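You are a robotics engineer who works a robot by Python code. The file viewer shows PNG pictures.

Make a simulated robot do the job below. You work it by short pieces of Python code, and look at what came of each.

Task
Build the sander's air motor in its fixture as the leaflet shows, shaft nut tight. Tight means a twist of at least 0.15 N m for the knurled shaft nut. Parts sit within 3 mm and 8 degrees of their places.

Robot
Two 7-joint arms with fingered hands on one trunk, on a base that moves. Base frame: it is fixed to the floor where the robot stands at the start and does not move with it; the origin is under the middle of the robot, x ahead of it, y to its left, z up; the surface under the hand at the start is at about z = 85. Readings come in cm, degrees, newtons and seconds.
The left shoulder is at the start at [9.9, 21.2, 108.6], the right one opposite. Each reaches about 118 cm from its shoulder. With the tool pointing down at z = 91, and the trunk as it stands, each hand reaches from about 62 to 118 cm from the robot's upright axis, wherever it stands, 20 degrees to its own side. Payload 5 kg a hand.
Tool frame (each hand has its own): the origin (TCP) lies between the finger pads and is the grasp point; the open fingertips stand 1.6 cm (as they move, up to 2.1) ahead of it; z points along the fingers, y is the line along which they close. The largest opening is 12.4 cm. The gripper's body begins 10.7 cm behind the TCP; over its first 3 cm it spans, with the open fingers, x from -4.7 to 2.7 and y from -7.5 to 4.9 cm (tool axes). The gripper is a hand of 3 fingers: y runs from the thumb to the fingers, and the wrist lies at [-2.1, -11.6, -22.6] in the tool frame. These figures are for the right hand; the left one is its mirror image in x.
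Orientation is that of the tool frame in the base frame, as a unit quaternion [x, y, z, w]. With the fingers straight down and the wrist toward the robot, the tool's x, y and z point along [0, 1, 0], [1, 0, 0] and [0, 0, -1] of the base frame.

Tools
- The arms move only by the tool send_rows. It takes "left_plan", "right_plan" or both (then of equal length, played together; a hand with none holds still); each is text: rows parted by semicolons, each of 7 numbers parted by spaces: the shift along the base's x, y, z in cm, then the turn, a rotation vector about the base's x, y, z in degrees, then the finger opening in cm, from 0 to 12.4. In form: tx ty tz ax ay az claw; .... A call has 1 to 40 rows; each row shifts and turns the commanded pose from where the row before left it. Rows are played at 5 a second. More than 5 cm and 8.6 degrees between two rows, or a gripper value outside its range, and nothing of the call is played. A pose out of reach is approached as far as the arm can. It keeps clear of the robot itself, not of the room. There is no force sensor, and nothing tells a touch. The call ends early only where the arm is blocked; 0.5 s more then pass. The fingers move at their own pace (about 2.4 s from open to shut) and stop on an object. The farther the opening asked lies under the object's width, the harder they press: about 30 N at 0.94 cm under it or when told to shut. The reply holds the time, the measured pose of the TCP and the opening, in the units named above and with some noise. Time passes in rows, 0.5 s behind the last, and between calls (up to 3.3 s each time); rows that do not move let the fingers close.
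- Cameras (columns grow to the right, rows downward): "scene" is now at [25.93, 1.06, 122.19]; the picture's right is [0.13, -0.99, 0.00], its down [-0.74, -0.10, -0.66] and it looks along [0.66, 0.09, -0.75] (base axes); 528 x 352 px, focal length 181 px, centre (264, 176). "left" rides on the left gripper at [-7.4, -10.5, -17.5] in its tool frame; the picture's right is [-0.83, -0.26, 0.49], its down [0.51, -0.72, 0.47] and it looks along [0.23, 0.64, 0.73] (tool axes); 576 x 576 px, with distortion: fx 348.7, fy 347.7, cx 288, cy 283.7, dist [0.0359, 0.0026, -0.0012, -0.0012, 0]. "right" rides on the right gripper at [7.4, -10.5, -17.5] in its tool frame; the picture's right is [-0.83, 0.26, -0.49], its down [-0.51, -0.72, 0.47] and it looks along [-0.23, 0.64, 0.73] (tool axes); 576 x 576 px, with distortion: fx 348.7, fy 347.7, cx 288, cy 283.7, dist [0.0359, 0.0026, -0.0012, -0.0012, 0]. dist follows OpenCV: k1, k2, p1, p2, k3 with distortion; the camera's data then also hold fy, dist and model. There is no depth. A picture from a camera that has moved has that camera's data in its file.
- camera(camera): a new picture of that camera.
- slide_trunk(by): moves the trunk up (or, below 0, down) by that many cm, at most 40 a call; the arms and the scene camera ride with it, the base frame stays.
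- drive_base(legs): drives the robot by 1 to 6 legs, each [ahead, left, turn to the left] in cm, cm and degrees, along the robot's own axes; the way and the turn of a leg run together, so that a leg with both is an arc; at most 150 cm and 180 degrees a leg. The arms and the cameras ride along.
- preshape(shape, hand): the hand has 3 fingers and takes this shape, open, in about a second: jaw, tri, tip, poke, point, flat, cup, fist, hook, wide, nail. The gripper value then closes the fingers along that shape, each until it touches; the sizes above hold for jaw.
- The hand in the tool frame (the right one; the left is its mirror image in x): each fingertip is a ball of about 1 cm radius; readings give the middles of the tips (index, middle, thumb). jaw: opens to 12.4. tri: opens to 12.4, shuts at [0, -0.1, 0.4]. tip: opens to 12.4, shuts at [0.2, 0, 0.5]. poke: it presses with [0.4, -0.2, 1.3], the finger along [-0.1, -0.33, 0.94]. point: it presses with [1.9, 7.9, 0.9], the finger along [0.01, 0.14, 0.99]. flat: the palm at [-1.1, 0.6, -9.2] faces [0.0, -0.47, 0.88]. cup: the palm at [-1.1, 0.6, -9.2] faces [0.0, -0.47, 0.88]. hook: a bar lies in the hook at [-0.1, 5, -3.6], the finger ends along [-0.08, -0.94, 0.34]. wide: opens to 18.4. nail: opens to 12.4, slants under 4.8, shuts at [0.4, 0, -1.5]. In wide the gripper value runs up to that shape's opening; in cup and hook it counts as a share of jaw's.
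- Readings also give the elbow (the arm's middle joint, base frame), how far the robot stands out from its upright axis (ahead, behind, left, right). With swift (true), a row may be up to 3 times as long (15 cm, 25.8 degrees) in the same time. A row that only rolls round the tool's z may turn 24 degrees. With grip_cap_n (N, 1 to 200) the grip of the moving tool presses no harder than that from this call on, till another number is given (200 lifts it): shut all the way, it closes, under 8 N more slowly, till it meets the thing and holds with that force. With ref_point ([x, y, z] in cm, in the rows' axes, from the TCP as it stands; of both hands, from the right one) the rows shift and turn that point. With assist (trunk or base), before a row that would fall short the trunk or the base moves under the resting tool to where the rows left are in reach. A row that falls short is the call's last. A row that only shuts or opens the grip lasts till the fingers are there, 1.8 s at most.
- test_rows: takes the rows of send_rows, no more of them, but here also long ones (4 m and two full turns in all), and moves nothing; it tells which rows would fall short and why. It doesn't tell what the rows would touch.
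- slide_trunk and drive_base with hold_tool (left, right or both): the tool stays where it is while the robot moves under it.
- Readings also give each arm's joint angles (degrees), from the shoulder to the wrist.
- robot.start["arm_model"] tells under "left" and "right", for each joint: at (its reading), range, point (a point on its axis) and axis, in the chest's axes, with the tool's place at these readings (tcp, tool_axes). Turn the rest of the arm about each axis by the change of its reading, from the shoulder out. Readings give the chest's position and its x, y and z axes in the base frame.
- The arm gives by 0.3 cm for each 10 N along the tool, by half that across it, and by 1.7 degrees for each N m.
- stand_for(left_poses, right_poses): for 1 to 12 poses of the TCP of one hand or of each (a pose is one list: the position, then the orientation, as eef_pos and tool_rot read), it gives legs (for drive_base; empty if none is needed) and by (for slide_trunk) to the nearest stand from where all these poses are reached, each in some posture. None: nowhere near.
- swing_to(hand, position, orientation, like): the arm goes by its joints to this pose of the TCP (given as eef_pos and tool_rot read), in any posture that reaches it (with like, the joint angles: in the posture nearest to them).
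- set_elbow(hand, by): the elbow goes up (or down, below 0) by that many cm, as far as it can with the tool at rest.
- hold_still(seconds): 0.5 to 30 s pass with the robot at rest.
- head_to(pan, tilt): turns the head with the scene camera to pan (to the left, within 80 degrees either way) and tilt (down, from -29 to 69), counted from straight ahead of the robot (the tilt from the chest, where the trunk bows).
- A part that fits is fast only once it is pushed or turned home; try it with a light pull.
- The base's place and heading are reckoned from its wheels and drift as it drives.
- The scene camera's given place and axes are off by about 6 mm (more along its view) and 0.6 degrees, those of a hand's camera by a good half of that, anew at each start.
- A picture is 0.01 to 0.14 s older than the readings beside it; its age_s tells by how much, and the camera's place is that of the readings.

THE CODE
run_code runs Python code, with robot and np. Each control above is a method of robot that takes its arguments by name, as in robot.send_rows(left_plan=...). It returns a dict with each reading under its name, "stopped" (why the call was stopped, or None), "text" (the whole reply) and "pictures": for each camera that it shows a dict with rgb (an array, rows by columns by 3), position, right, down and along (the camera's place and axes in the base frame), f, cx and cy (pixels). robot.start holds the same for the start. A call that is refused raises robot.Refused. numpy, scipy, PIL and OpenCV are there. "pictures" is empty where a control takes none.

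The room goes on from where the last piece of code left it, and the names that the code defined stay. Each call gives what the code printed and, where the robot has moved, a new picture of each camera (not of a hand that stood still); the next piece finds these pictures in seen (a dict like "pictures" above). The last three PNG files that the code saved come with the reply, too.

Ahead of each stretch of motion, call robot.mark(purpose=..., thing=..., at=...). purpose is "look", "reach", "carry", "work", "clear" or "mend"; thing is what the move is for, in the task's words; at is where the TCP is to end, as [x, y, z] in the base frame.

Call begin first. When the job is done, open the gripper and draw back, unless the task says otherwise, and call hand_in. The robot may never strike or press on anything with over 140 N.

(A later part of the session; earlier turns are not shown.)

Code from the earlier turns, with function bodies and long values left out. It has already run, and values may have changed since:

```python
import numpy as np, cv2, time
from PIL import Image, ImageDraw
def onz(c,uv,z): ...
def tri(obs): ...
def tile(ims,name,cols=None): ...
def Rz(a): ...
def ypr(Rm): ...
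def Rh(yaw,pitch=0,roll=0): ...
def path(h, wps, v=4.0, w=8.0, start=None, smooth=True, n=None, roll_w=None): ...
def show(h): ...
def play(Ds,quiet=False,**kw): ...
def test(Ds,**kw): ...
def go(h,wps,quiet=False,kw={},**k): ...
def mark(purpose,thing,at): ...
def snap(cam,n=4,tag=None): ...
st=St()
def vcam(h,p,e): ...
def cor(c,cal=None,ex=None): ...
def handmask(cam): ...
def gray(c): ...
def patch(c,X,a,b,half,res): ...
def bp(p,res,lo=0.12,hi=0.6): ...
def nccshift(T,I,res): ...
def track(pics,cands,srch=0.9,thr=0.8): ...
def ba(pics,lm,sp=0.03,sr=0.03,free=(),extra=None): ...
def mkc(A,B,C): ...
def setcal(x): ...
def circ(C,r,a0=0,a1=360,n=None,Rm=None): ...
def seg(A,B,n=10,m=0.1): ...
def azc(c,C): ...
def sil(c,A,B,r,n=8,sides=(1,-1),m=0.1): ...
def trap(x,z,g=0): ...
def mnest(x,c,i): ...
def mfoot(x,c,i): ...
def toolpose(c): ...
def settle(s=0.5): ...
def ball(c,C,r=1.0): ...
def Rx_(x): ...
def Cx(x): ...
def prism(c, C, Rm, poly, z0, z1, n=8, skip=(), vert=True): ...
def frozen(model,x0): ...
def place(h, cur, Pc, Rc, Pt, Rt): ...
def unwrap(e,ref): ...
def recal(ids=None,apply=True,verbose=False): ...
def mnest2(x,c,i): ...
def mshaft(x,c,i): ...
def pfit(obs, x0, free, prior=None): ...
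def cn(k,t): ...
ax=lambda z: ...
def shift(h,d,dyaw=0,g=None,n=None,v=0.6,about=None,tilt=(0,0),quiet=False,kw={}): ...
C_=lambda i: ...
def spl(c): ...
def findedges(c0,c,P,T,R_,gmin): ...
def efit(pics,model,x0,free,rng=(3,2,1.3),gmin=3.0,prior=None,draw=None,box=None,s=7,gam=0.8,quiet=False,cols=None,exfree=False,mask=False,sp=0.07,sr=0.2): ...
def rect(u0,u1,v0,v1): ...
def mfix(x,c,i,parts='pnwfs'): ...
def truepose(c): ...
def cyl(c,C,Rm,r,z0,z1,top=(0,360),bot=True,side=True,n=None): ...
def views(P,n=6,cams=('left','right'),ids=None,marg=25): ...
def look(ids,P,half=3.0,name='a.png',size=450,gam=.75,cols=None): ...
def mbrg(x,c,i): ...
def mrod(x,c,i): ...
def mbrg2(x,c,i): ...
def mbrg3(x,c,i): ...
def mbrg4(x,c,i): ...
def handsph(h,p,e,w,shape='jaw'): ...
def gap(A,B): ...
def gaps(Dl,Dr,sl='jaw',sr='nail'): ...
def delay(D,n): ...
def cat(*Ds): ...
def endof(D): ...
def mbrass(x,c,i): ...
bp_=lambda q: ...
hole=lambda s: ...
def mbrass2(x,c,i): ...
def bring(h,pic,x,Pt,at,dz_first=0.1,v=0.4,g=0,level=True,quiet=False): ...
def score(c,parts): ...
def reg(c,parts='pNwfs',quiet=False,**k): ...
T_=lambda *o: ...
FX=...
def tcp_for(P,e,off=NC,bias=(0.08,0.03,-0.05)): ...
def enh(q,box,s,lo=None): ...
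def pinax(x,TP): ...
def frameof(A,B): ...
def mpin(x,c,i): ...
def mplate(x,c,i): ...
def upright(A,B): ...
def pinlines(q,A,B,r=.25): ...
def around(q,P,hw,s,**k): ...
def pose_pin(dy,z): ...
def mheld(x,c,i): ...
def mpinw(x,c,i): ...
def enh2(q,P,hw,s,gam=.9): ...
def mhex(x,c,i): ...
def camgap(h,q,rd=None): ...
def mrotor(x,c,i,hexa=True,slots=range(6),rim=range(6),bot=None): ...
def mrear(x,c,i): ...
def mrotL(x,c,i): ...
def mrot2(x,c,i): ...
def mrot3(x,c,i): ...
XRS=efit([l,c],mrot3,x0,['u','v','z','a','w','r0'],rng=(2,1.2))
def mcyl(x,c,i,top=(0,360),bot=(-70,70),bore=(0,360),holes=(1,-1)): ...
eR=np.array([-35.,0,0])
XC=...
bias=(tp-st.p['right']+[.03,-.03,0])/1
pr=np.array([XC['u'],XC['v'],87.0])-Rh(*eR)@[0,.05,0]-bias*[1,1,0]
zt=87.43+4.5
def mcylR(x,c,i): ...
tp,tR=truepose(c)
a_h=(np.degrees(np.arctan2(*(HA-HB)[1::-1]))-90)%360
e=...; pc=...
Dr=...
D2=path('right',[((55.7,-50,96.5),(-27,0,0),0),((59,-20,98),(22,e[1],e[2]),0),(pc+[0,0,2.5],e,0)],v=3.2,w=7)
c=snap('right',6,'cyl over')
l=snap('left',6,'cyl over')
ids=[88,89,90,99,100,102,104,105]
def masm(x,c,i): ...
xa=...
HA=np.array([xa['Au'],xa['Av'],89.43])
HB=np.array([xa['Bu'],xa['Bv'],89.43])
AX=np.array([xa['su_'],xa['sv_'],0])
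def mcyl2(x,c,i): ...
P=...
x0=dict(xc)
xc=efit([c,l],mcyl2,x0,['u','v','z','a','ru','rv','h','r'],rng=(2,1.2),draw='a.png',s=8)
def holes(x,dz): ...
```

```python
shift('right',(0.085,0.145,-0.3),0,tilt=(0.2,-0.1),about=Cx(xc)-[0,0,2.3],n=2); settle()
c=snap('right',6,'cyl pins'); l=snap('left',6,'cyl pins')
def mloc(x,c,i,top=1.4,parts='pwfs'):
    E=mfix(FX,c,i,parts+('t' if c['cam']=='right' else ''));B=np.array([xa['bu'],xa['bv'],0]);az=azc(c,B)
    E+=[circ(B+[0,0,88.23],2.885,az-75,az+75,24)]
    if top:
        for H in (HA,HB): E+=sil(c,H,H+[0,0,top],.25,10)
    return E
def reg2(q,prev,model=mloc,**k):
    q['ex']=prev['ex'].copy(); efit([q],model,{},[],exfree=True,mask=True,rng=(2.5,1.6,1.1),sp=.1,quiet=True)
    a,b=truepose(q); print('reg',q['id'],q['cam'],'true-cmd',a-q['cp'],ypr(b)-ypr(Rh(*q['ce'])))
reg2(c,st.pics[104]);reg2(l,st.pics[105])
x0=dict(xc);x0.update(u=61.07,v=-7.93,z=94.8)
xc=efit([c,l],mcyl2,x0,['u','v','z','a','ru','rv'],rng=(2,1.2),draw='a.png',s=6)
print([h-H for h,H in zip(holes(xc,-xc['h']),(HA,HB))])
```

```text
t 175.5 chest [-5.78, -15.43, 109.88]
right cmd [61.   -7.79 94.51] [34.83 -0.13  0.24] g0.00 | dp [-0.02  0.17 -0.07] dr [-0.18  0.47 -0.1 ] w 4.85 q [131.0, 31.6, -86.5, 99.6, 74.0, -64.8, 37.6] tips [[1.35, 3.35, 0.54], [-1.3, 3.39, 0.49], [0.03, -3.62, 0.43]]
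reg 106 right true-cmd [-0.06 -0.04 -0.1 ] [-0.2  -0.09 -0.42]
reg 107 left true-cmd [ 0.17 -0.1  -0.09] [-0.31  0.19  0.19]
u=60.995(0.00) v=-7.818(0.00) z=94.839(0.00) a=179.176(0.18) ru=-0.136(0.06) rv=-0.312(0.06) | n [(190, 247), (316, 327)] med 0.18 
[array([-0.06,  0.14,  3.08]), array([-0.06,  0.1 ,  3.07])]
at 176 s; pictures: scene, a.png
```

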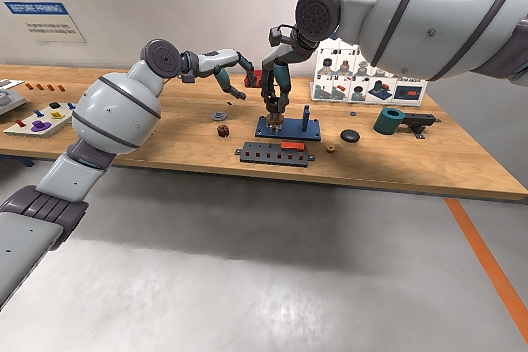

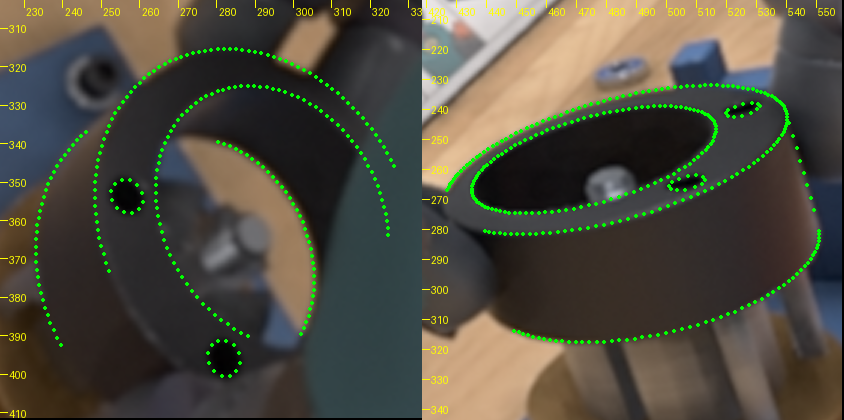

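```python
p0=st.p['right'].copy(); d=np.array([0.055,-0.10,0])
go('right',[(p0+d+[0,0,-.06],None,0),(p0+d+[0,0,-.6],None,0)],v=.13,smooth=False)
c0_,l0_=c,l
c=snap('right',6,'cyl pins2'); l=snap('left',6,'cyl pins2'); reg2(c,c0_);reg2(l,l0_)
x0=dict(xc);x0.update(u=61.05,v=-7.92,z=94.25)
xc=efit([c,l],mcyl2,x0,['u','v','z','a','ru','rv'],rng=(3,2,1.2),draw='a.png',s=8,box=70)
print([h-H for h,H in zip(holes(xc,-xc['h']),(HA,HB))])
```

```text
t 177.5 chest [-5.78, -15.43, 109.88]
right cmd [61.05 -7.89 93.91] [34.83 -0.13  0.24] g0.00 | dp [0.03 0.   0.04] dr [ 0.07 -0.15 -0.1 ] w 4.85 q [130.6, 31.8, -86.6, 100.0, 73.1, -64.3, 37.8] tips [[1.35, 3.35, 0.54], [-1.3, 3.39, 0.49], [0.03, -3.62, 0.43]]
reg 108 right true-cmd [ 0.04 -0.07 -0.05] [-0.2  -0.04 -0.41]
reg 109 left true-cmd [ 0.14 -0.07 -0.07] [-0.35  0.17  0.28]
u=61.137(0.00) v=-7.942(0.00) z=94.301(0.00) a=179.199(0.17) ru=-0.251(0.07) rv=-0.255(0.07) | n [(183, 247), (319, 327)] med 0.21 
[array([0.08, 0.01, 2.55]), array([ 0.08, -0.03,  2.53])]
at 177 s; pictures: scene, right
```

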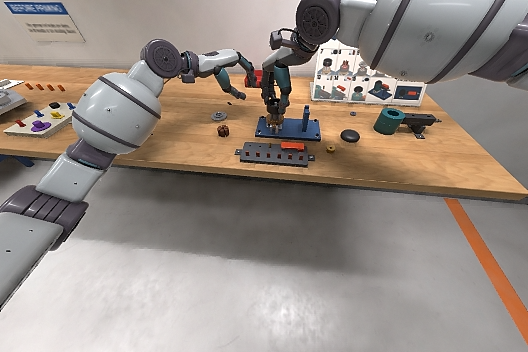

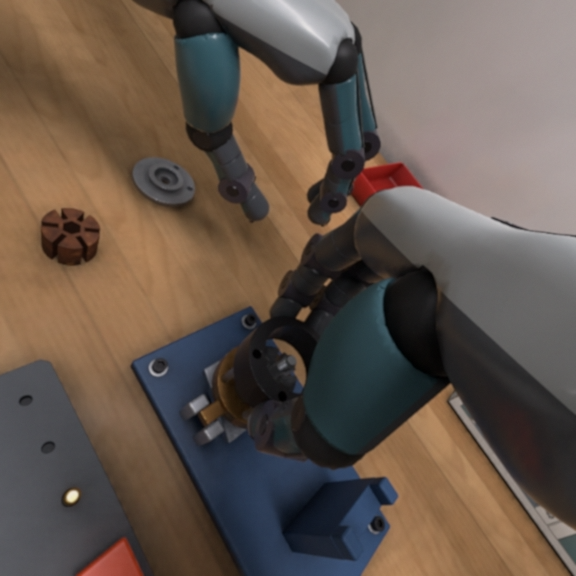

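```python
p0=st.p['right'].copy(); d=np.array([-0.14,0.0,0])
go('right',[(p0+d+[0,0,-.04],None,0),(p0+d+[0,0,-.7],None,0)],v=.14,smooth=False)
c0_,l0_=c,l
c=snap('right',6,'cyl pins3'); l=snap('left',6,'cyl pins3'); reg2(c,c0_);reg2(l,l0_)
x0=dict(xc);x0.update(u=61.02,v=-7.93,z=93.6)
xc=efit([c,l],mcyl2,x0,['u','v','z','a','ru','rv'],rng=(3,2,1.2),draw='a.png',s=4.5,box=70)
print([h-H for h,H in zip(holes(xc,-xc['h']),(HA,HB))])
```

```text
t 178.9 chest [-5.78, -15.43, 109.88]
right cmd [60.91 -7.89 93.21] [34.83 -0.13  0.24] g0.00 | dp [-0.02 -0.08  0.06] dr [-0.09 -0.17 -0.1 ] w 4.85 q [130.0, 32.0, -86.8, 100.5, 72.3, -64.1, 38.2] tips [[1.35, 3.35, 0.54], [-1.3, 3.39, 0.49], [0.03, -3.62, 0.43]]
reg 110 right true-cmd [-0.   -0.12 -0.05] [-0.17 -0.11 -0.34]
reg 111 left true-cmd [ 0.23 -0.11 -0.13] [-0.4   0.25  0.09]
u=61.003(0.00) v=-7.992(0.00) z=93.558(0.00) a=179.213(0.18) ru=-0.151(0.07) rv=-0.295(0.07) | n [(177, 247), (308, 327)] med 0.22 
[array([-0.06, -0.04,  1.8 ]), array([-0.05, -0.07,  1.79])]
at 179 s; pictures: scene, right, a.png
```

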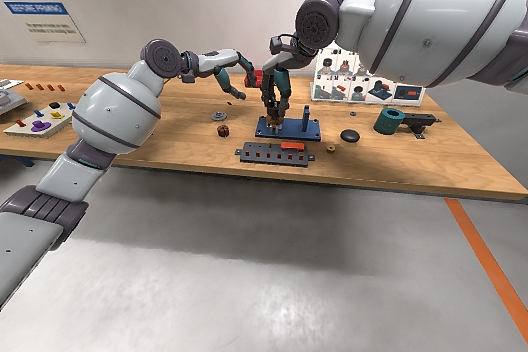

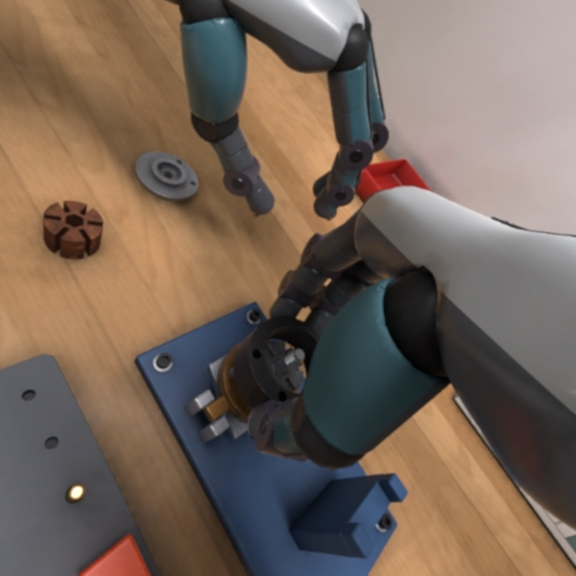

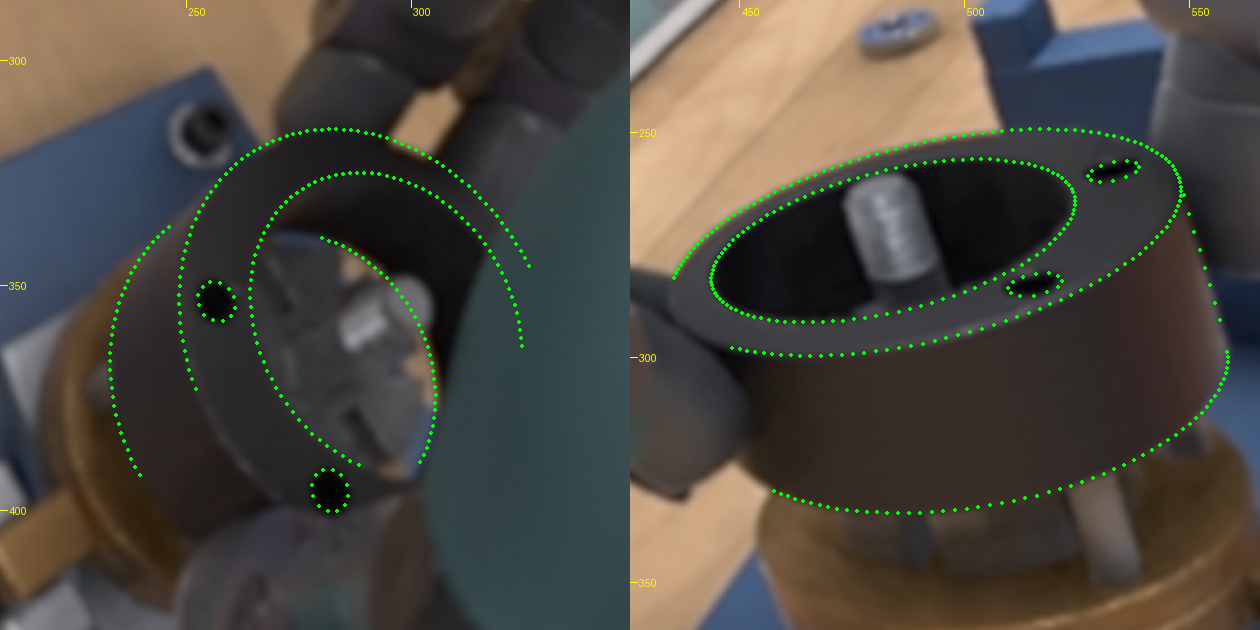

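```python
p0=st.p['right'].copy(); d=np.array([0.04,0.05,0])
go('right',[(p0+d+[0,0,-.3],None,0),(p0+d+[0,0,-1.83],None,0)],v=.25,smooth=False)
c0_,l0_=c,l
m0=lambda x,c,i:mloc(x,c,i,top=0)
c=snap('right',6,'cyl down'); l=snap('left',6,'cyl down'); reg2(c,c0_,m0);reg2(l,l0_,m0)
x0=dict(xc);x0.update(u=61.05,v=-7.93,z=91.78)
xc=efit([c,l],mcyl2,x0,['u','v','z','a','ru','rv'],rng=(3,2,1.2),draw='a.png',s=4.5,box=70)
print([h-H for h,H in zip(holes(xc,-xc['h']),(HA,HB))])
```

```text
t 180.7 chest [-5.58, -15.31, 109.88]
right cmd [60.95 -7.84 91.38] [34.83 -0.13  0.24] g0.00 | dp [-0.04  0.01  0.04] dr [ 0.07 -0.15 -0.1 ] w 4.85 q [129.3, 32.0, -87.8, 100.6, 71.2, -62.8, 38.8] tips [[1.15, 3.42, 0.51], [-1.12, 3.37, 0.53], [-0.14, -3.68, 0.35]]
reg 112 right true-cmd [ 0.05 -0.09  0.02] [-0.21 -0.19 -0.45]
reg 113 left true-cmd [ 0.17 -0.09 -0.07] [-0.4   0.21  0.18]
u=61.078(0.00) v=-7.937(0.00) z=91.867(0.00) a=179.066(0.23) ru=-0.314(0.08) rv=-0.038(0.08) | n [(179, 247), (305, 327)] med 0.26 
[array([0.01, 0.02, 0.12]), array([ 0.01, -0.02,  0.11])]
at 181 s; pictures: scene, right, a.png
```

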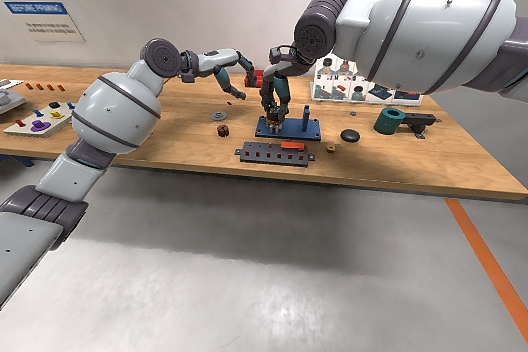

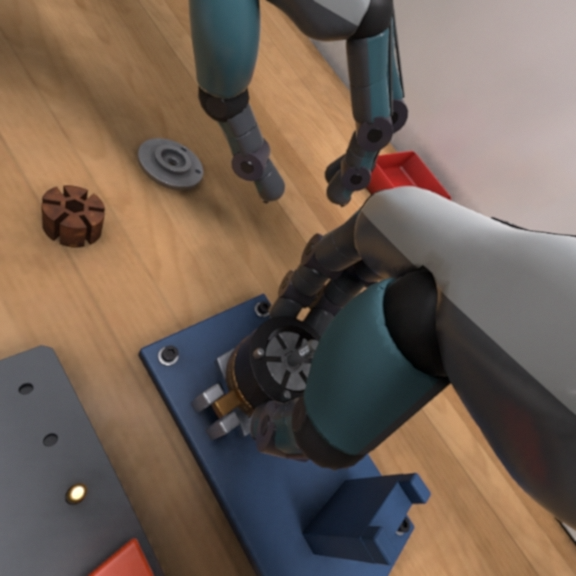

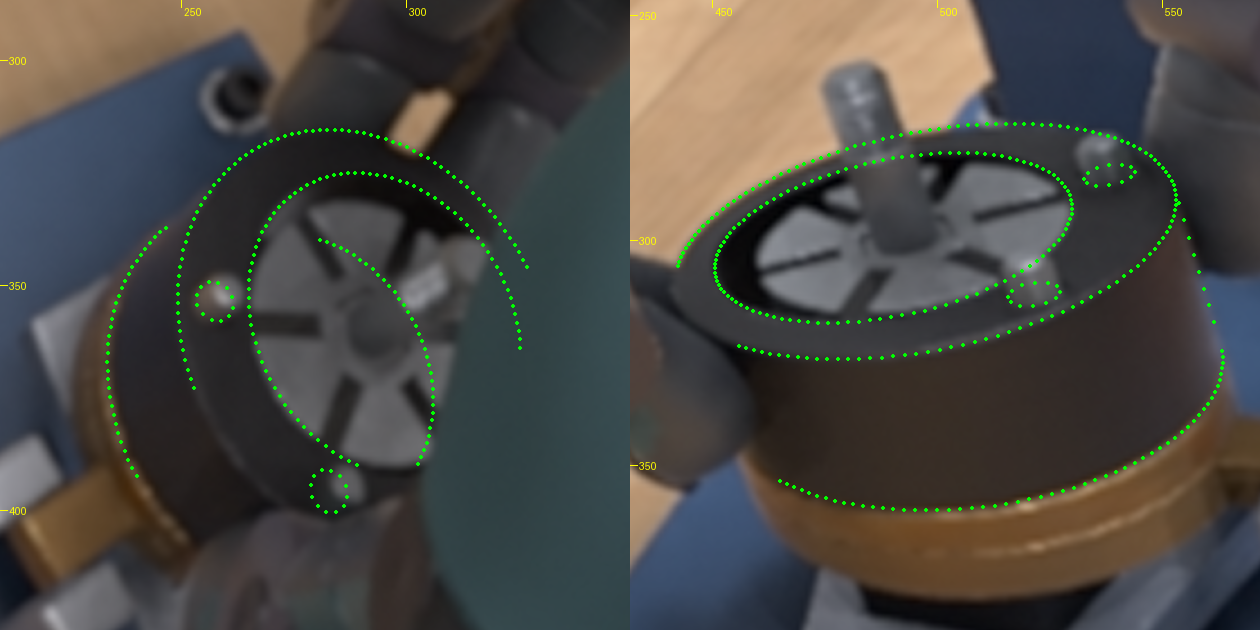

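```python
print(views((45.35,-7.5,87),12)); 
def mvanes(x,c,i):
    E=[]
    for k in x['ks']:
        C=np.array([x['u'],x['v'],0])+Rz(0.21)@[0,-3.0*k,0]
        E+=prism(c,C,Rz(0.21),rect(-x['t']/2,x['t']/2,-x['w']/2,x['w']/2),86.3,x['z'],3,skip=('b0','b1','b2','b3'))
    return E
for i in (78,79): reg(st.pics[i],'pwfst',quiet=True)
XV=efit([st.pics[i] for i in (17,57,77,79,51,94)],mvanes,dict(u=45.35,v=-1.55,z=87.55,t=.28,w=.95,ks=range(6)),['u','v','z','t','w'],rng=(2.5,1.5,1),mask=True,draw='a.png',s=6,cols=3)
```

```text
[(22.4, 79, 'r', [209, 455], -11, 57), (22.8, 77, 'r', [202, 456], -11, 58), (23.1, 55, 'r', [51, 438], 85, 81), (26.0, 63, 'r', [90, 250], 118, 51), (26.4, 61, 'r', [91, 252], 119, 51), (26.7, 66, 'r', [90, 255], 119, 51), (27.0, 57, 'r', [95, 247], 122, 56), (27.0, 59, 'r', [95, 247], 122, 56), (31.4, 17, 'r', [136, 229], 138, 47), (32.1, 15, 'r', [132, 239], 139, 49), (32.3, 13, 'r', [123, 246], 137, 50), (47.3, 21, 'r', [221, 44], 83, 24)]
u=45.321(0.00) v=-1.517(0.00) z=87.749(0.01) t=0.292(0.01) w=0.934(0.01) | n [(94, 108), (87, 108), (65, 108), (63, 108), (43, 108), (67, 108)] med 0.25
at 181 s; pictures: a.png
```

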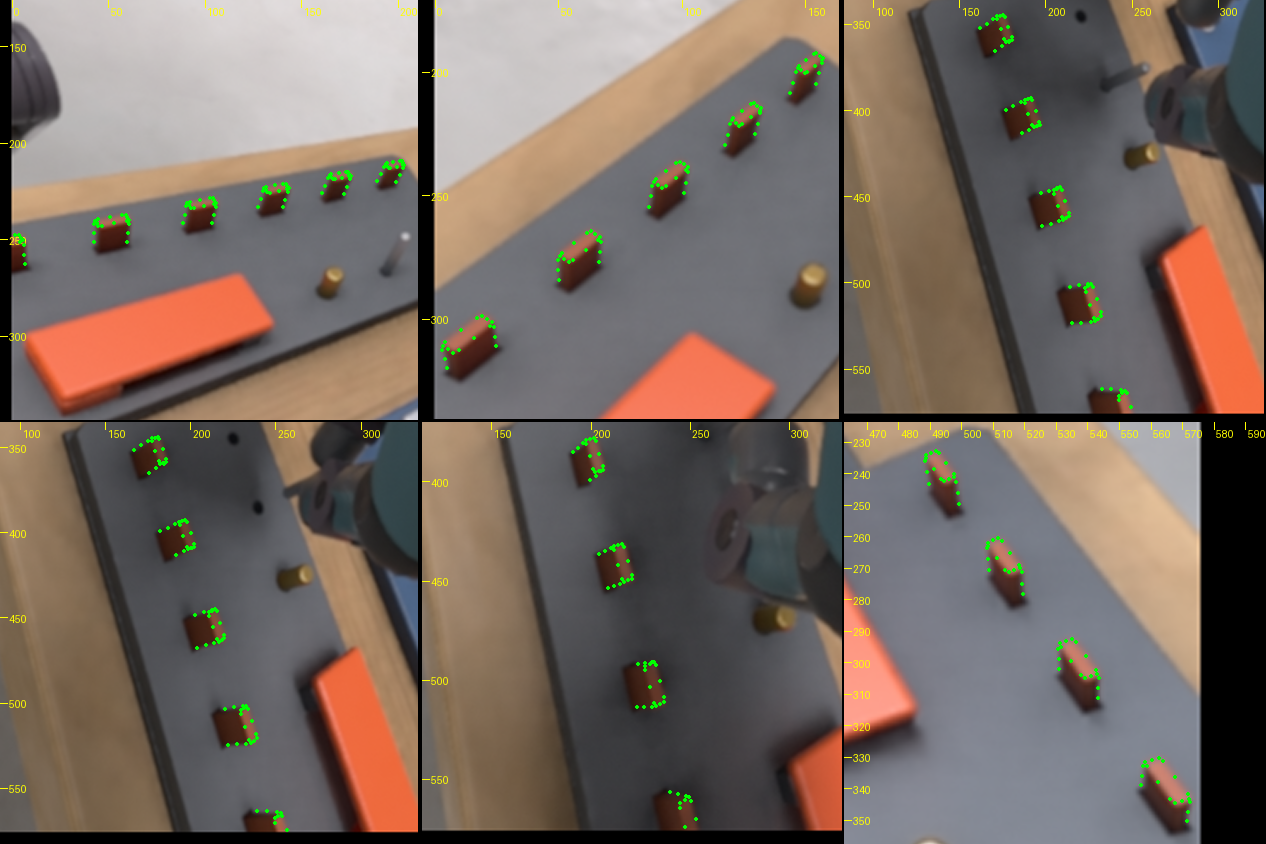

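```python
def vane_top(k): return np.array([XV['u'],XV['v'],XV['z']])+Rz(0.21)@[0,-3.0*k,0]
TC=np.array([0.14,-0.08,0.45])
eV=np.array([-4.,-6,-12]); pr=tcp_for(vane_top(2)+[0,.12,2.0],eV,TC,(0.03,-0.07,-.03))
mark('clear','cylinder',st.p['right']+[0,0,5])
go('right',[(None,None,7.0)],n=1,quiet=True)
p0=st.p['right'].copy()
Dr=path('right',[(p0+[0,0,4.9],None,7.2),((55,-7.7,96.6),(20,-2,-4),9),(pr+[0.5,0,3.2],eV,12)],v=2.4,w=6)
print(test({'right':cat(Dr,path('right',[(pr-[0,0,2.4],eV,2)],start=endof(Dr)))}))
mark('reach','vane',pr-[0,0,2.3])
play({'right':Dr},quiet=True)
l=snap('left',12,'motor open'); reg2(l,st.pics[113],m0)
r=robot.preshape(shape='tip',hand='right'); st.rd=r; st.g['right']=12.4
go('right',[(pr,eV,1.6)],n=9); settle(); show('right')
c=snap('right',6,'vane hover'); reg(c,'pwfst')
tile([around(c,vane_top(2),40,8,gam=.6),enh2(l,AX+[0,0,91.8],58,5.5)],'a.png')
```

```text
every row is in reach
right fingertips at the last pose, as now bent (base frame): [[49.1, 10.8, 87.6], [49.8, 8.6, 88.1], [40.8, 7.3, 87.1]]
reg 114 left true-cmd [ 0.15 -0.1  -0.06] [-0.34  0.09  0.23]
t 188.2 chest [-5.76, -15.33, 109.83]
right cmd [45.34 -7.37 90.25] [ -4.  -6. -12.] g1.60 | dp [-0.01  0.02 -0.01] dr [-0.03 -0.22 -0.22] w 2.04 q [140.2, 20.5, -99.8, 122.6, 59.5, -100.7, 100.7] tips [[0.24, 1.74, 0.41], [-1.3, -0.32, -5.68], [0.05, -2.07, 0.42]]
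right cmd [45.34 -7.37 90.25] [ -4.  -6. -12.] g1.60 | dp [-0.01  0.02 -0.  ] dr [-0.03 -0.22 -0.22] w 1.48 q [140.2, 20.5, -99.8, 122.6, 59.5, -100.7, 100.7] tips [[0.28, 1.27, 0.41], [-1.27, -0.37, -5.79], [0.13, -1.41, 0.26]]
reg 115 right score 49 true-cmd [ 0.04 -0.21 -0.  ] [-0.31 -0.07 -0.26]
at 189 s; pictures: scene, right, a.png
```

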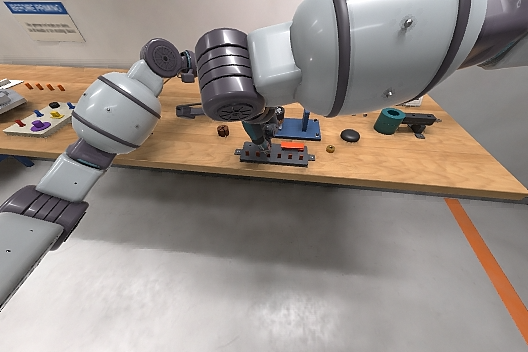

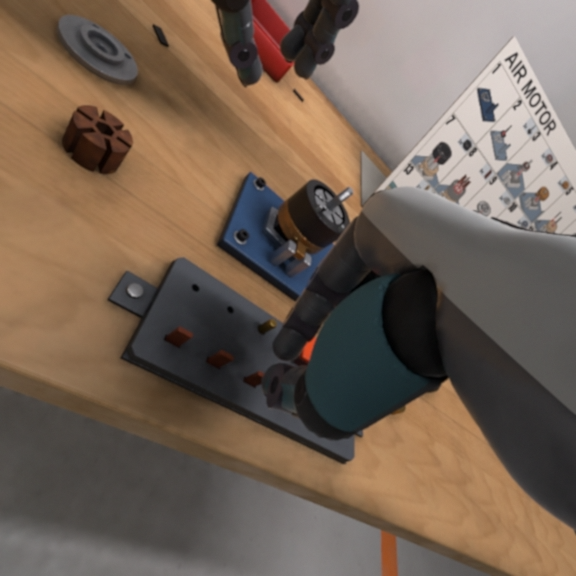

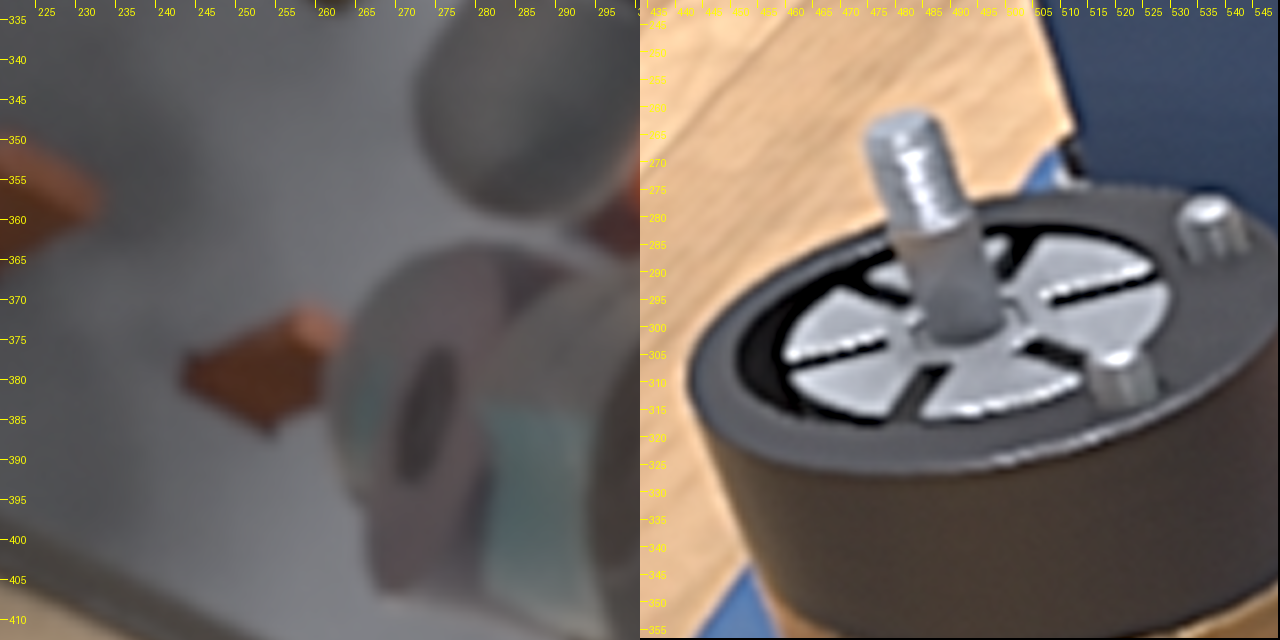

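```python
c=st.pics[115]; l=st.pics[114]
Image.fromarray(np.clip(c['rgb'],0,255).astype(np.uint8)).save('a.png')
look([115],vane_top(2),3.5,'b.png',size=800)
look([114],AX+[0,0,91.8],4,'c.png',size=800)
```

```text
at 189 s; pictures: a.png, b.png, c.png
```

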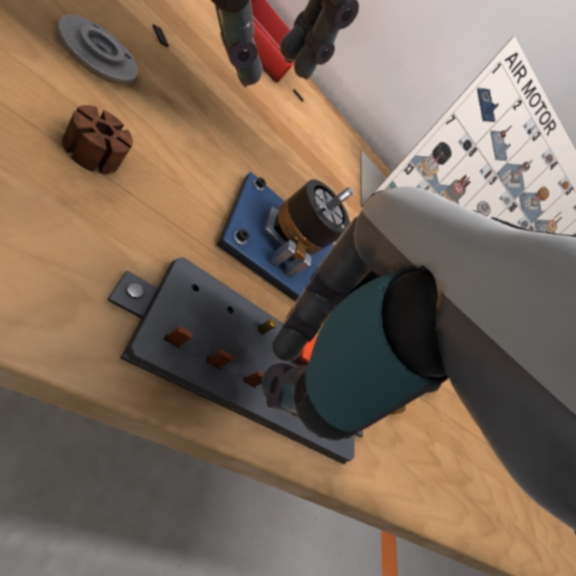

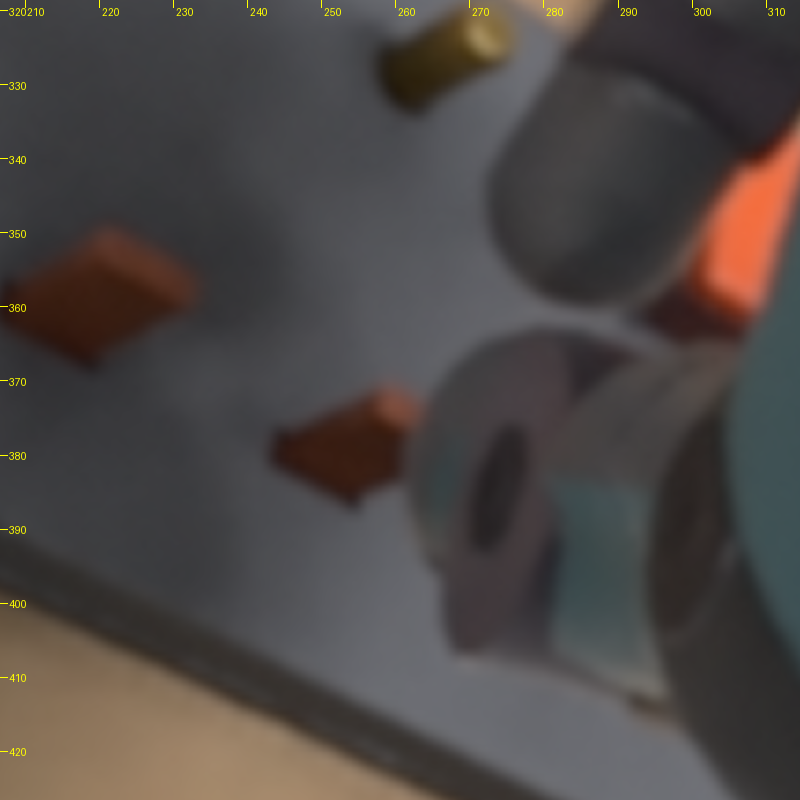

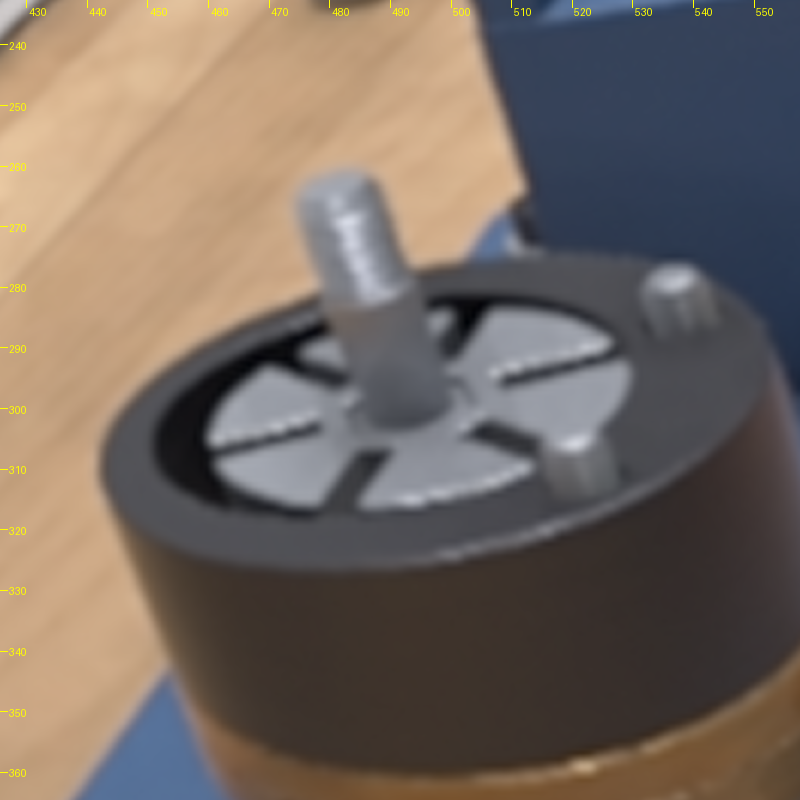

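```python
print(XV); print(TC,eV)
x=dict(XV); x['ks']=[0,1]
x=efit([c],mvanes,x,['u','v'],draw='a.png',s=8)
tp,tR=truepose(c); print(tp,ypr(tR),'pinch',tp+tR@TC, 'vane',vane_top(2))
print(st.rd['right_fingertips'],st.rd['right_gripper_width'])
```

```text
{'u': np.float64(45.320870775656964), 'v': np.float64(-1.5174043905985533), 'z': np.float64(87.74894559896453), 't': np.float64(0.29203623496680026), 'w': np.float64(0.9339764669163999), 'ks': range(0, 6)}
[ 0.14 -0.08  0.45] [ -4.  -6. -12.]
u=45.334(0.01) v=-1.719(0.01) | n [(35, 36)] med 0.17 
[45.38 -7.59 90.25] [ -4.31  -6.07 -12.26] pinch [45.36 -7.54 89.78] vane [45.34 -7.52 87.75]
[[0.28, 1.27, 0.41], [-1.27, -0.37, -5.79], [0.13, -1.41, 0.26]] 1.48
at 189 s; pictures: a.png
```

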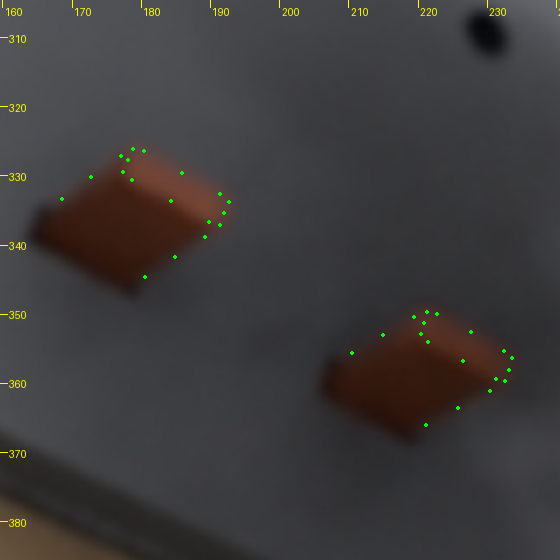

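```python
p=np.array([45.33,-7.42,87.92])
mark('reach','vane',p)
go('right',[(p,eV,1.6)],v=0.9)
c=snap('right',4,'vane2 at'); reg(c,'pNwfst')
x=dict(XV); x['ks']=[0,1]
x=efit([c],mvanes,x,['u','v'],quiet=False)
tp,tR=truepose(c); print('pinch',tp+tR@TC)
tips=[tp+tR@np.array(t) for t in c['tips']]
cc=cor(c)
tile([around(c,vane_top(2),45,9,lines=[ball(cc,tips[0],.9),ball(cc,tips[2],1.05)]),enh2(c,vane_top(2),45,9)],'a.png')
```

```text
t 190.1 chest [-5.76, -15.33, 109.83]
right cmd [45.33 -7.42 87.92] [ -4.  -6. -12.] g1.60 | dp [-0.08  0.05 -0.06] dr [-0.03 -0.22 -0.22] w 1.52 q [138.3, 20.3, -101.1, 122.8, 57.2, -100.5, 101.8] tips [[0.22, 1.66, 0.53], [-1.26, -0.44, -5.69], [-0.04, -1.76, 0.32]]
reg 116 right score 76 true-cmd [ 0.01  0.03 -0.11] [-0.01 -0.09 -0.05]
u=45.322(0.01) v=-1.495(0.01) | n [(32, 36)] med 0.21 
pinch [45.31 -7.34 87.34]
at 190 s; pictures: scene, right, a.png
```

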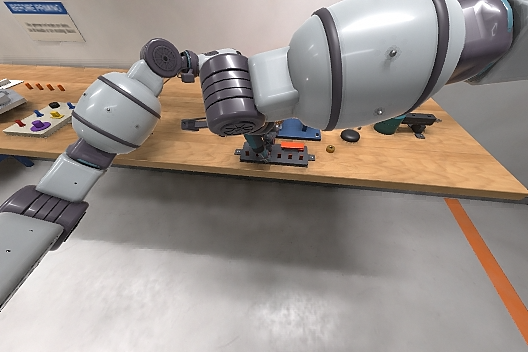

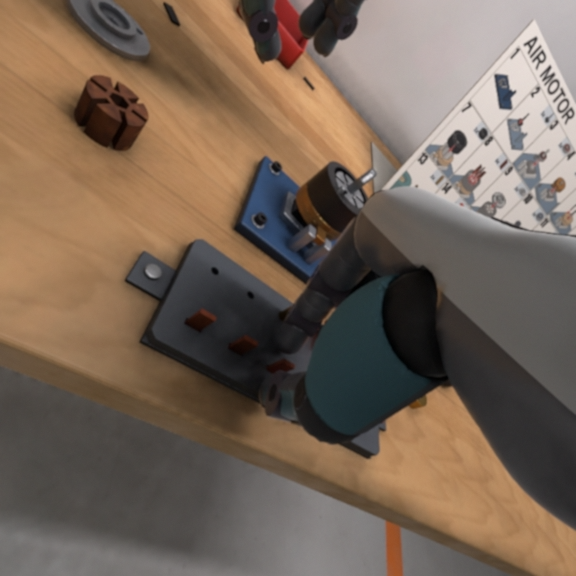

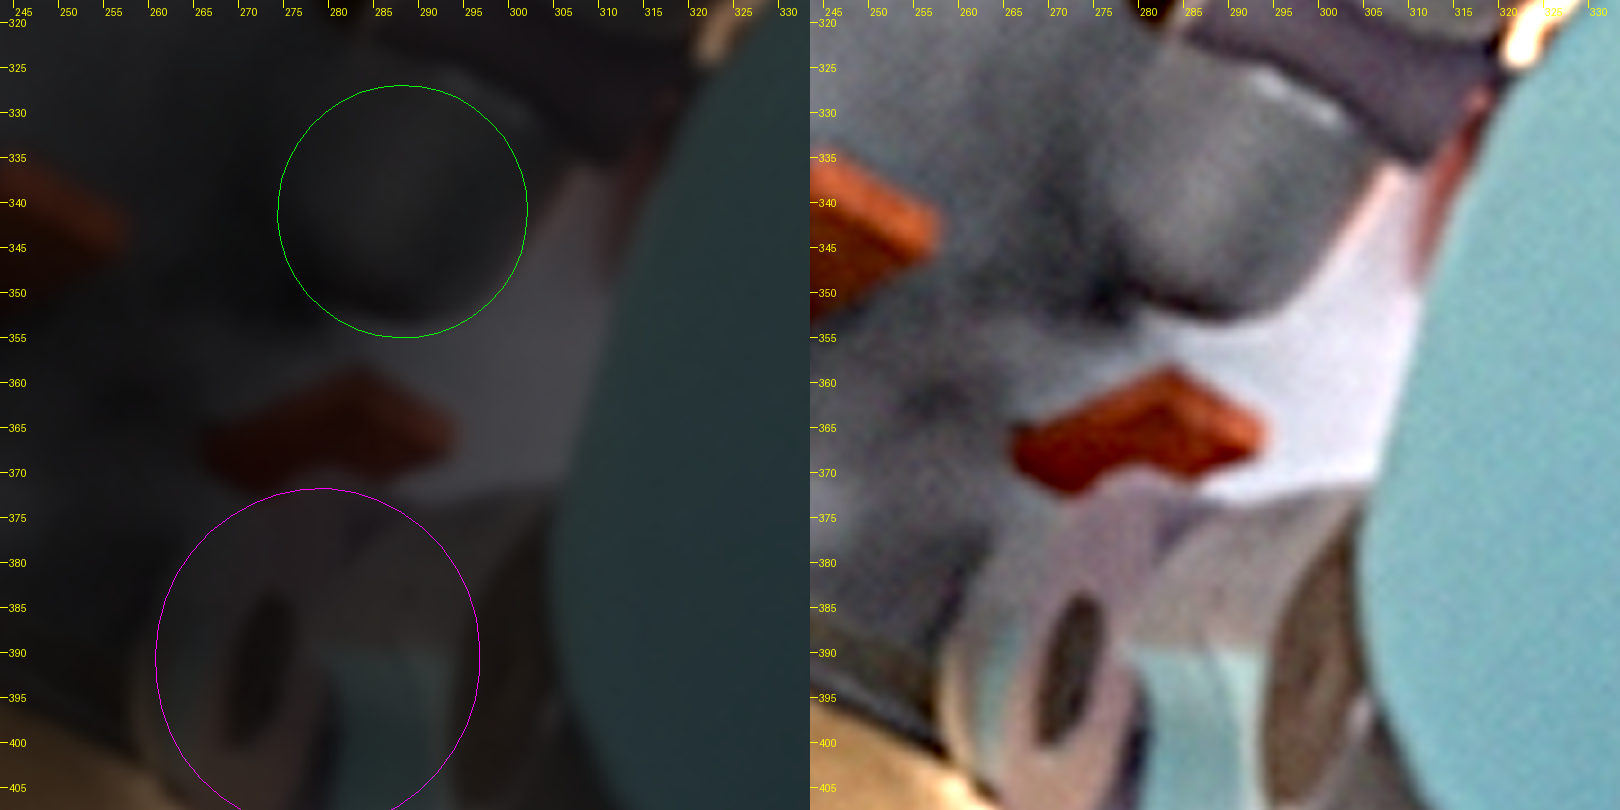

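```python
go('right',[(None,None,0)],n=1,kw=dict(grip_cap_n=7))
c=snap('right',4,'vane2 grip'); reg(c,'pNwfst')
print(st.rd['right_fingertips'],st.rd['right_gripper_width'])
tile([around(c,vane_top(2),45,9,gam=.7),enh2(c,vane_top(2),45,9)],'a.png')
```

```text
t 191.3 chest [-5.8, -15.34, 109.84]
right cmd [45.33 -7.42 87.92] [ -4.  -6. -12.] g0.00 | dp [-0.27  0.12  0.05] dr [-0.07  0.04 -0.15] w 0.15 q [138.3, 20.3, -101.1, 122.8, 57.2, -100.5, 101.8] tips [[0.39, 0.7, 0.54], [-1.26, -0.48, -6.02], [0.01, -1.5, 0.38]]
reg 117 right score 73 true-cmd [-0.06  0.03 -0.1 ] [-0.05 -0.1  -0.12]
[[0.39, 0.7, 0.54], [-1.26, -0.48, -6.02], [0.01, -1.5, 0.38]] 0.15
at 191 s; pictures: scene, right, a.png
```

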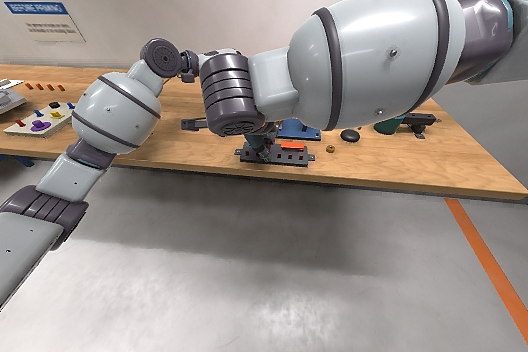

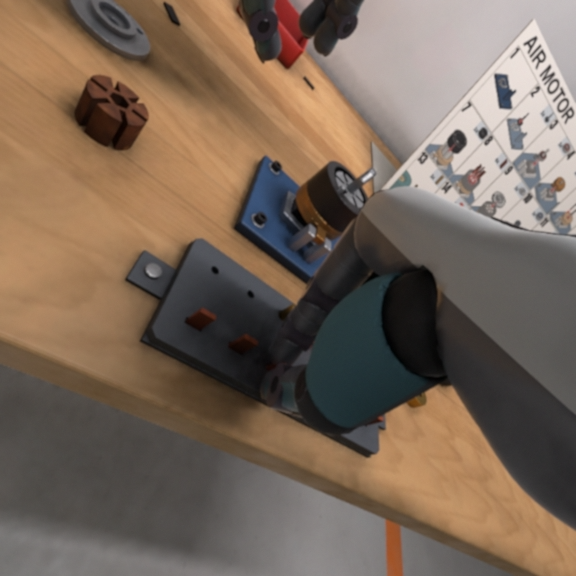

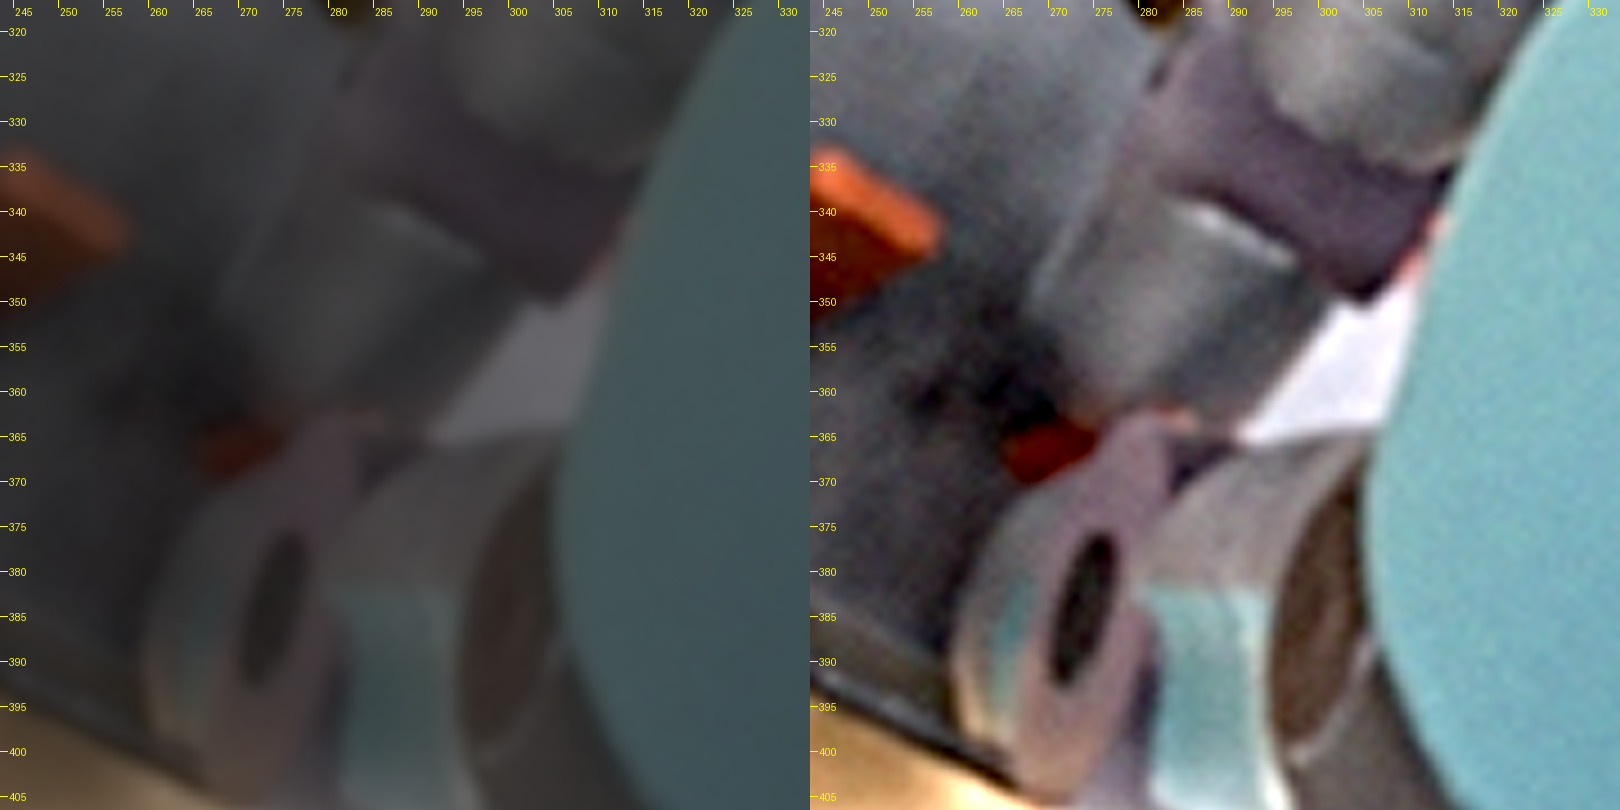

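```python
AXR=np.array([XRS['u'],XRS['v'],0])
def slotC(phi,z,r=1.33): return AXR+Rz(phi)@[r,0,0]+[0,0,z]
grip0=dict(p=st.p['right'].copy(),top=vane_top(2))
off=grip0['p']-grip0['top']   # cmd - vane top centre
T=slotC(90,92.45+2.25)+off
D1=path('right',[(st.p['right']+[0,0,1.4],None,0)],v=0.5,smooth=False)
D2=path('right',[(st.p['right']+[1.5,.3,5.5],None,0),((53,-5.6,T[2]+1.0),None,0),(T+[-1.0,.9,.6],None,0),(T,None,0)],v=2.6,start=endof(D1))
D=cat(D1,D2); print(T,len(D),min(gaps(path('left',[(None,None,None)]),D,'jaw','jaw')))
mark('carry','vane',T)
play({'right':D})
l=snap('left',4,'vane2 hover'); c=snap('right',4,'vane2 hover')
reg2(l,st.pics[114],m0); reg(c,'pNwfs')
tile([around(l,slotC(90,92.8),45,9,gam=.7),enh2(c,slotC(90,92.8),45,9)],'a.png')
```

```text
[61.07 -6.49 94.87] 14 2.2
t 194.4 chest [-5.72, -15.33, 109.63]
right cmd [61.07 -6.49 94.87] [ -4.  -6. -12.] g0.00 | dp [-0.19 -0.04 -0.01] dr [-0.13  0.13 -0.17] w 0.15 q [140.8, 18.5, -98.5, 100.1, 59.1, -91.0, 82.4] tips [[0.44, 0.6, 0.5], [-1.3, -0.29, -6.94], [-0.05, -1.18, 0.36]]
reg 118 left true-cmd [ 0.14 -0.11 -0.06] [-0.31  0.14  0.16]
reg 119 right score 88 true-cmd [-0.15 -0.06 -0.1 ] [-0.09 -0.04 -0.29]
at 194 s; pictures: scene, right, a.png
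```

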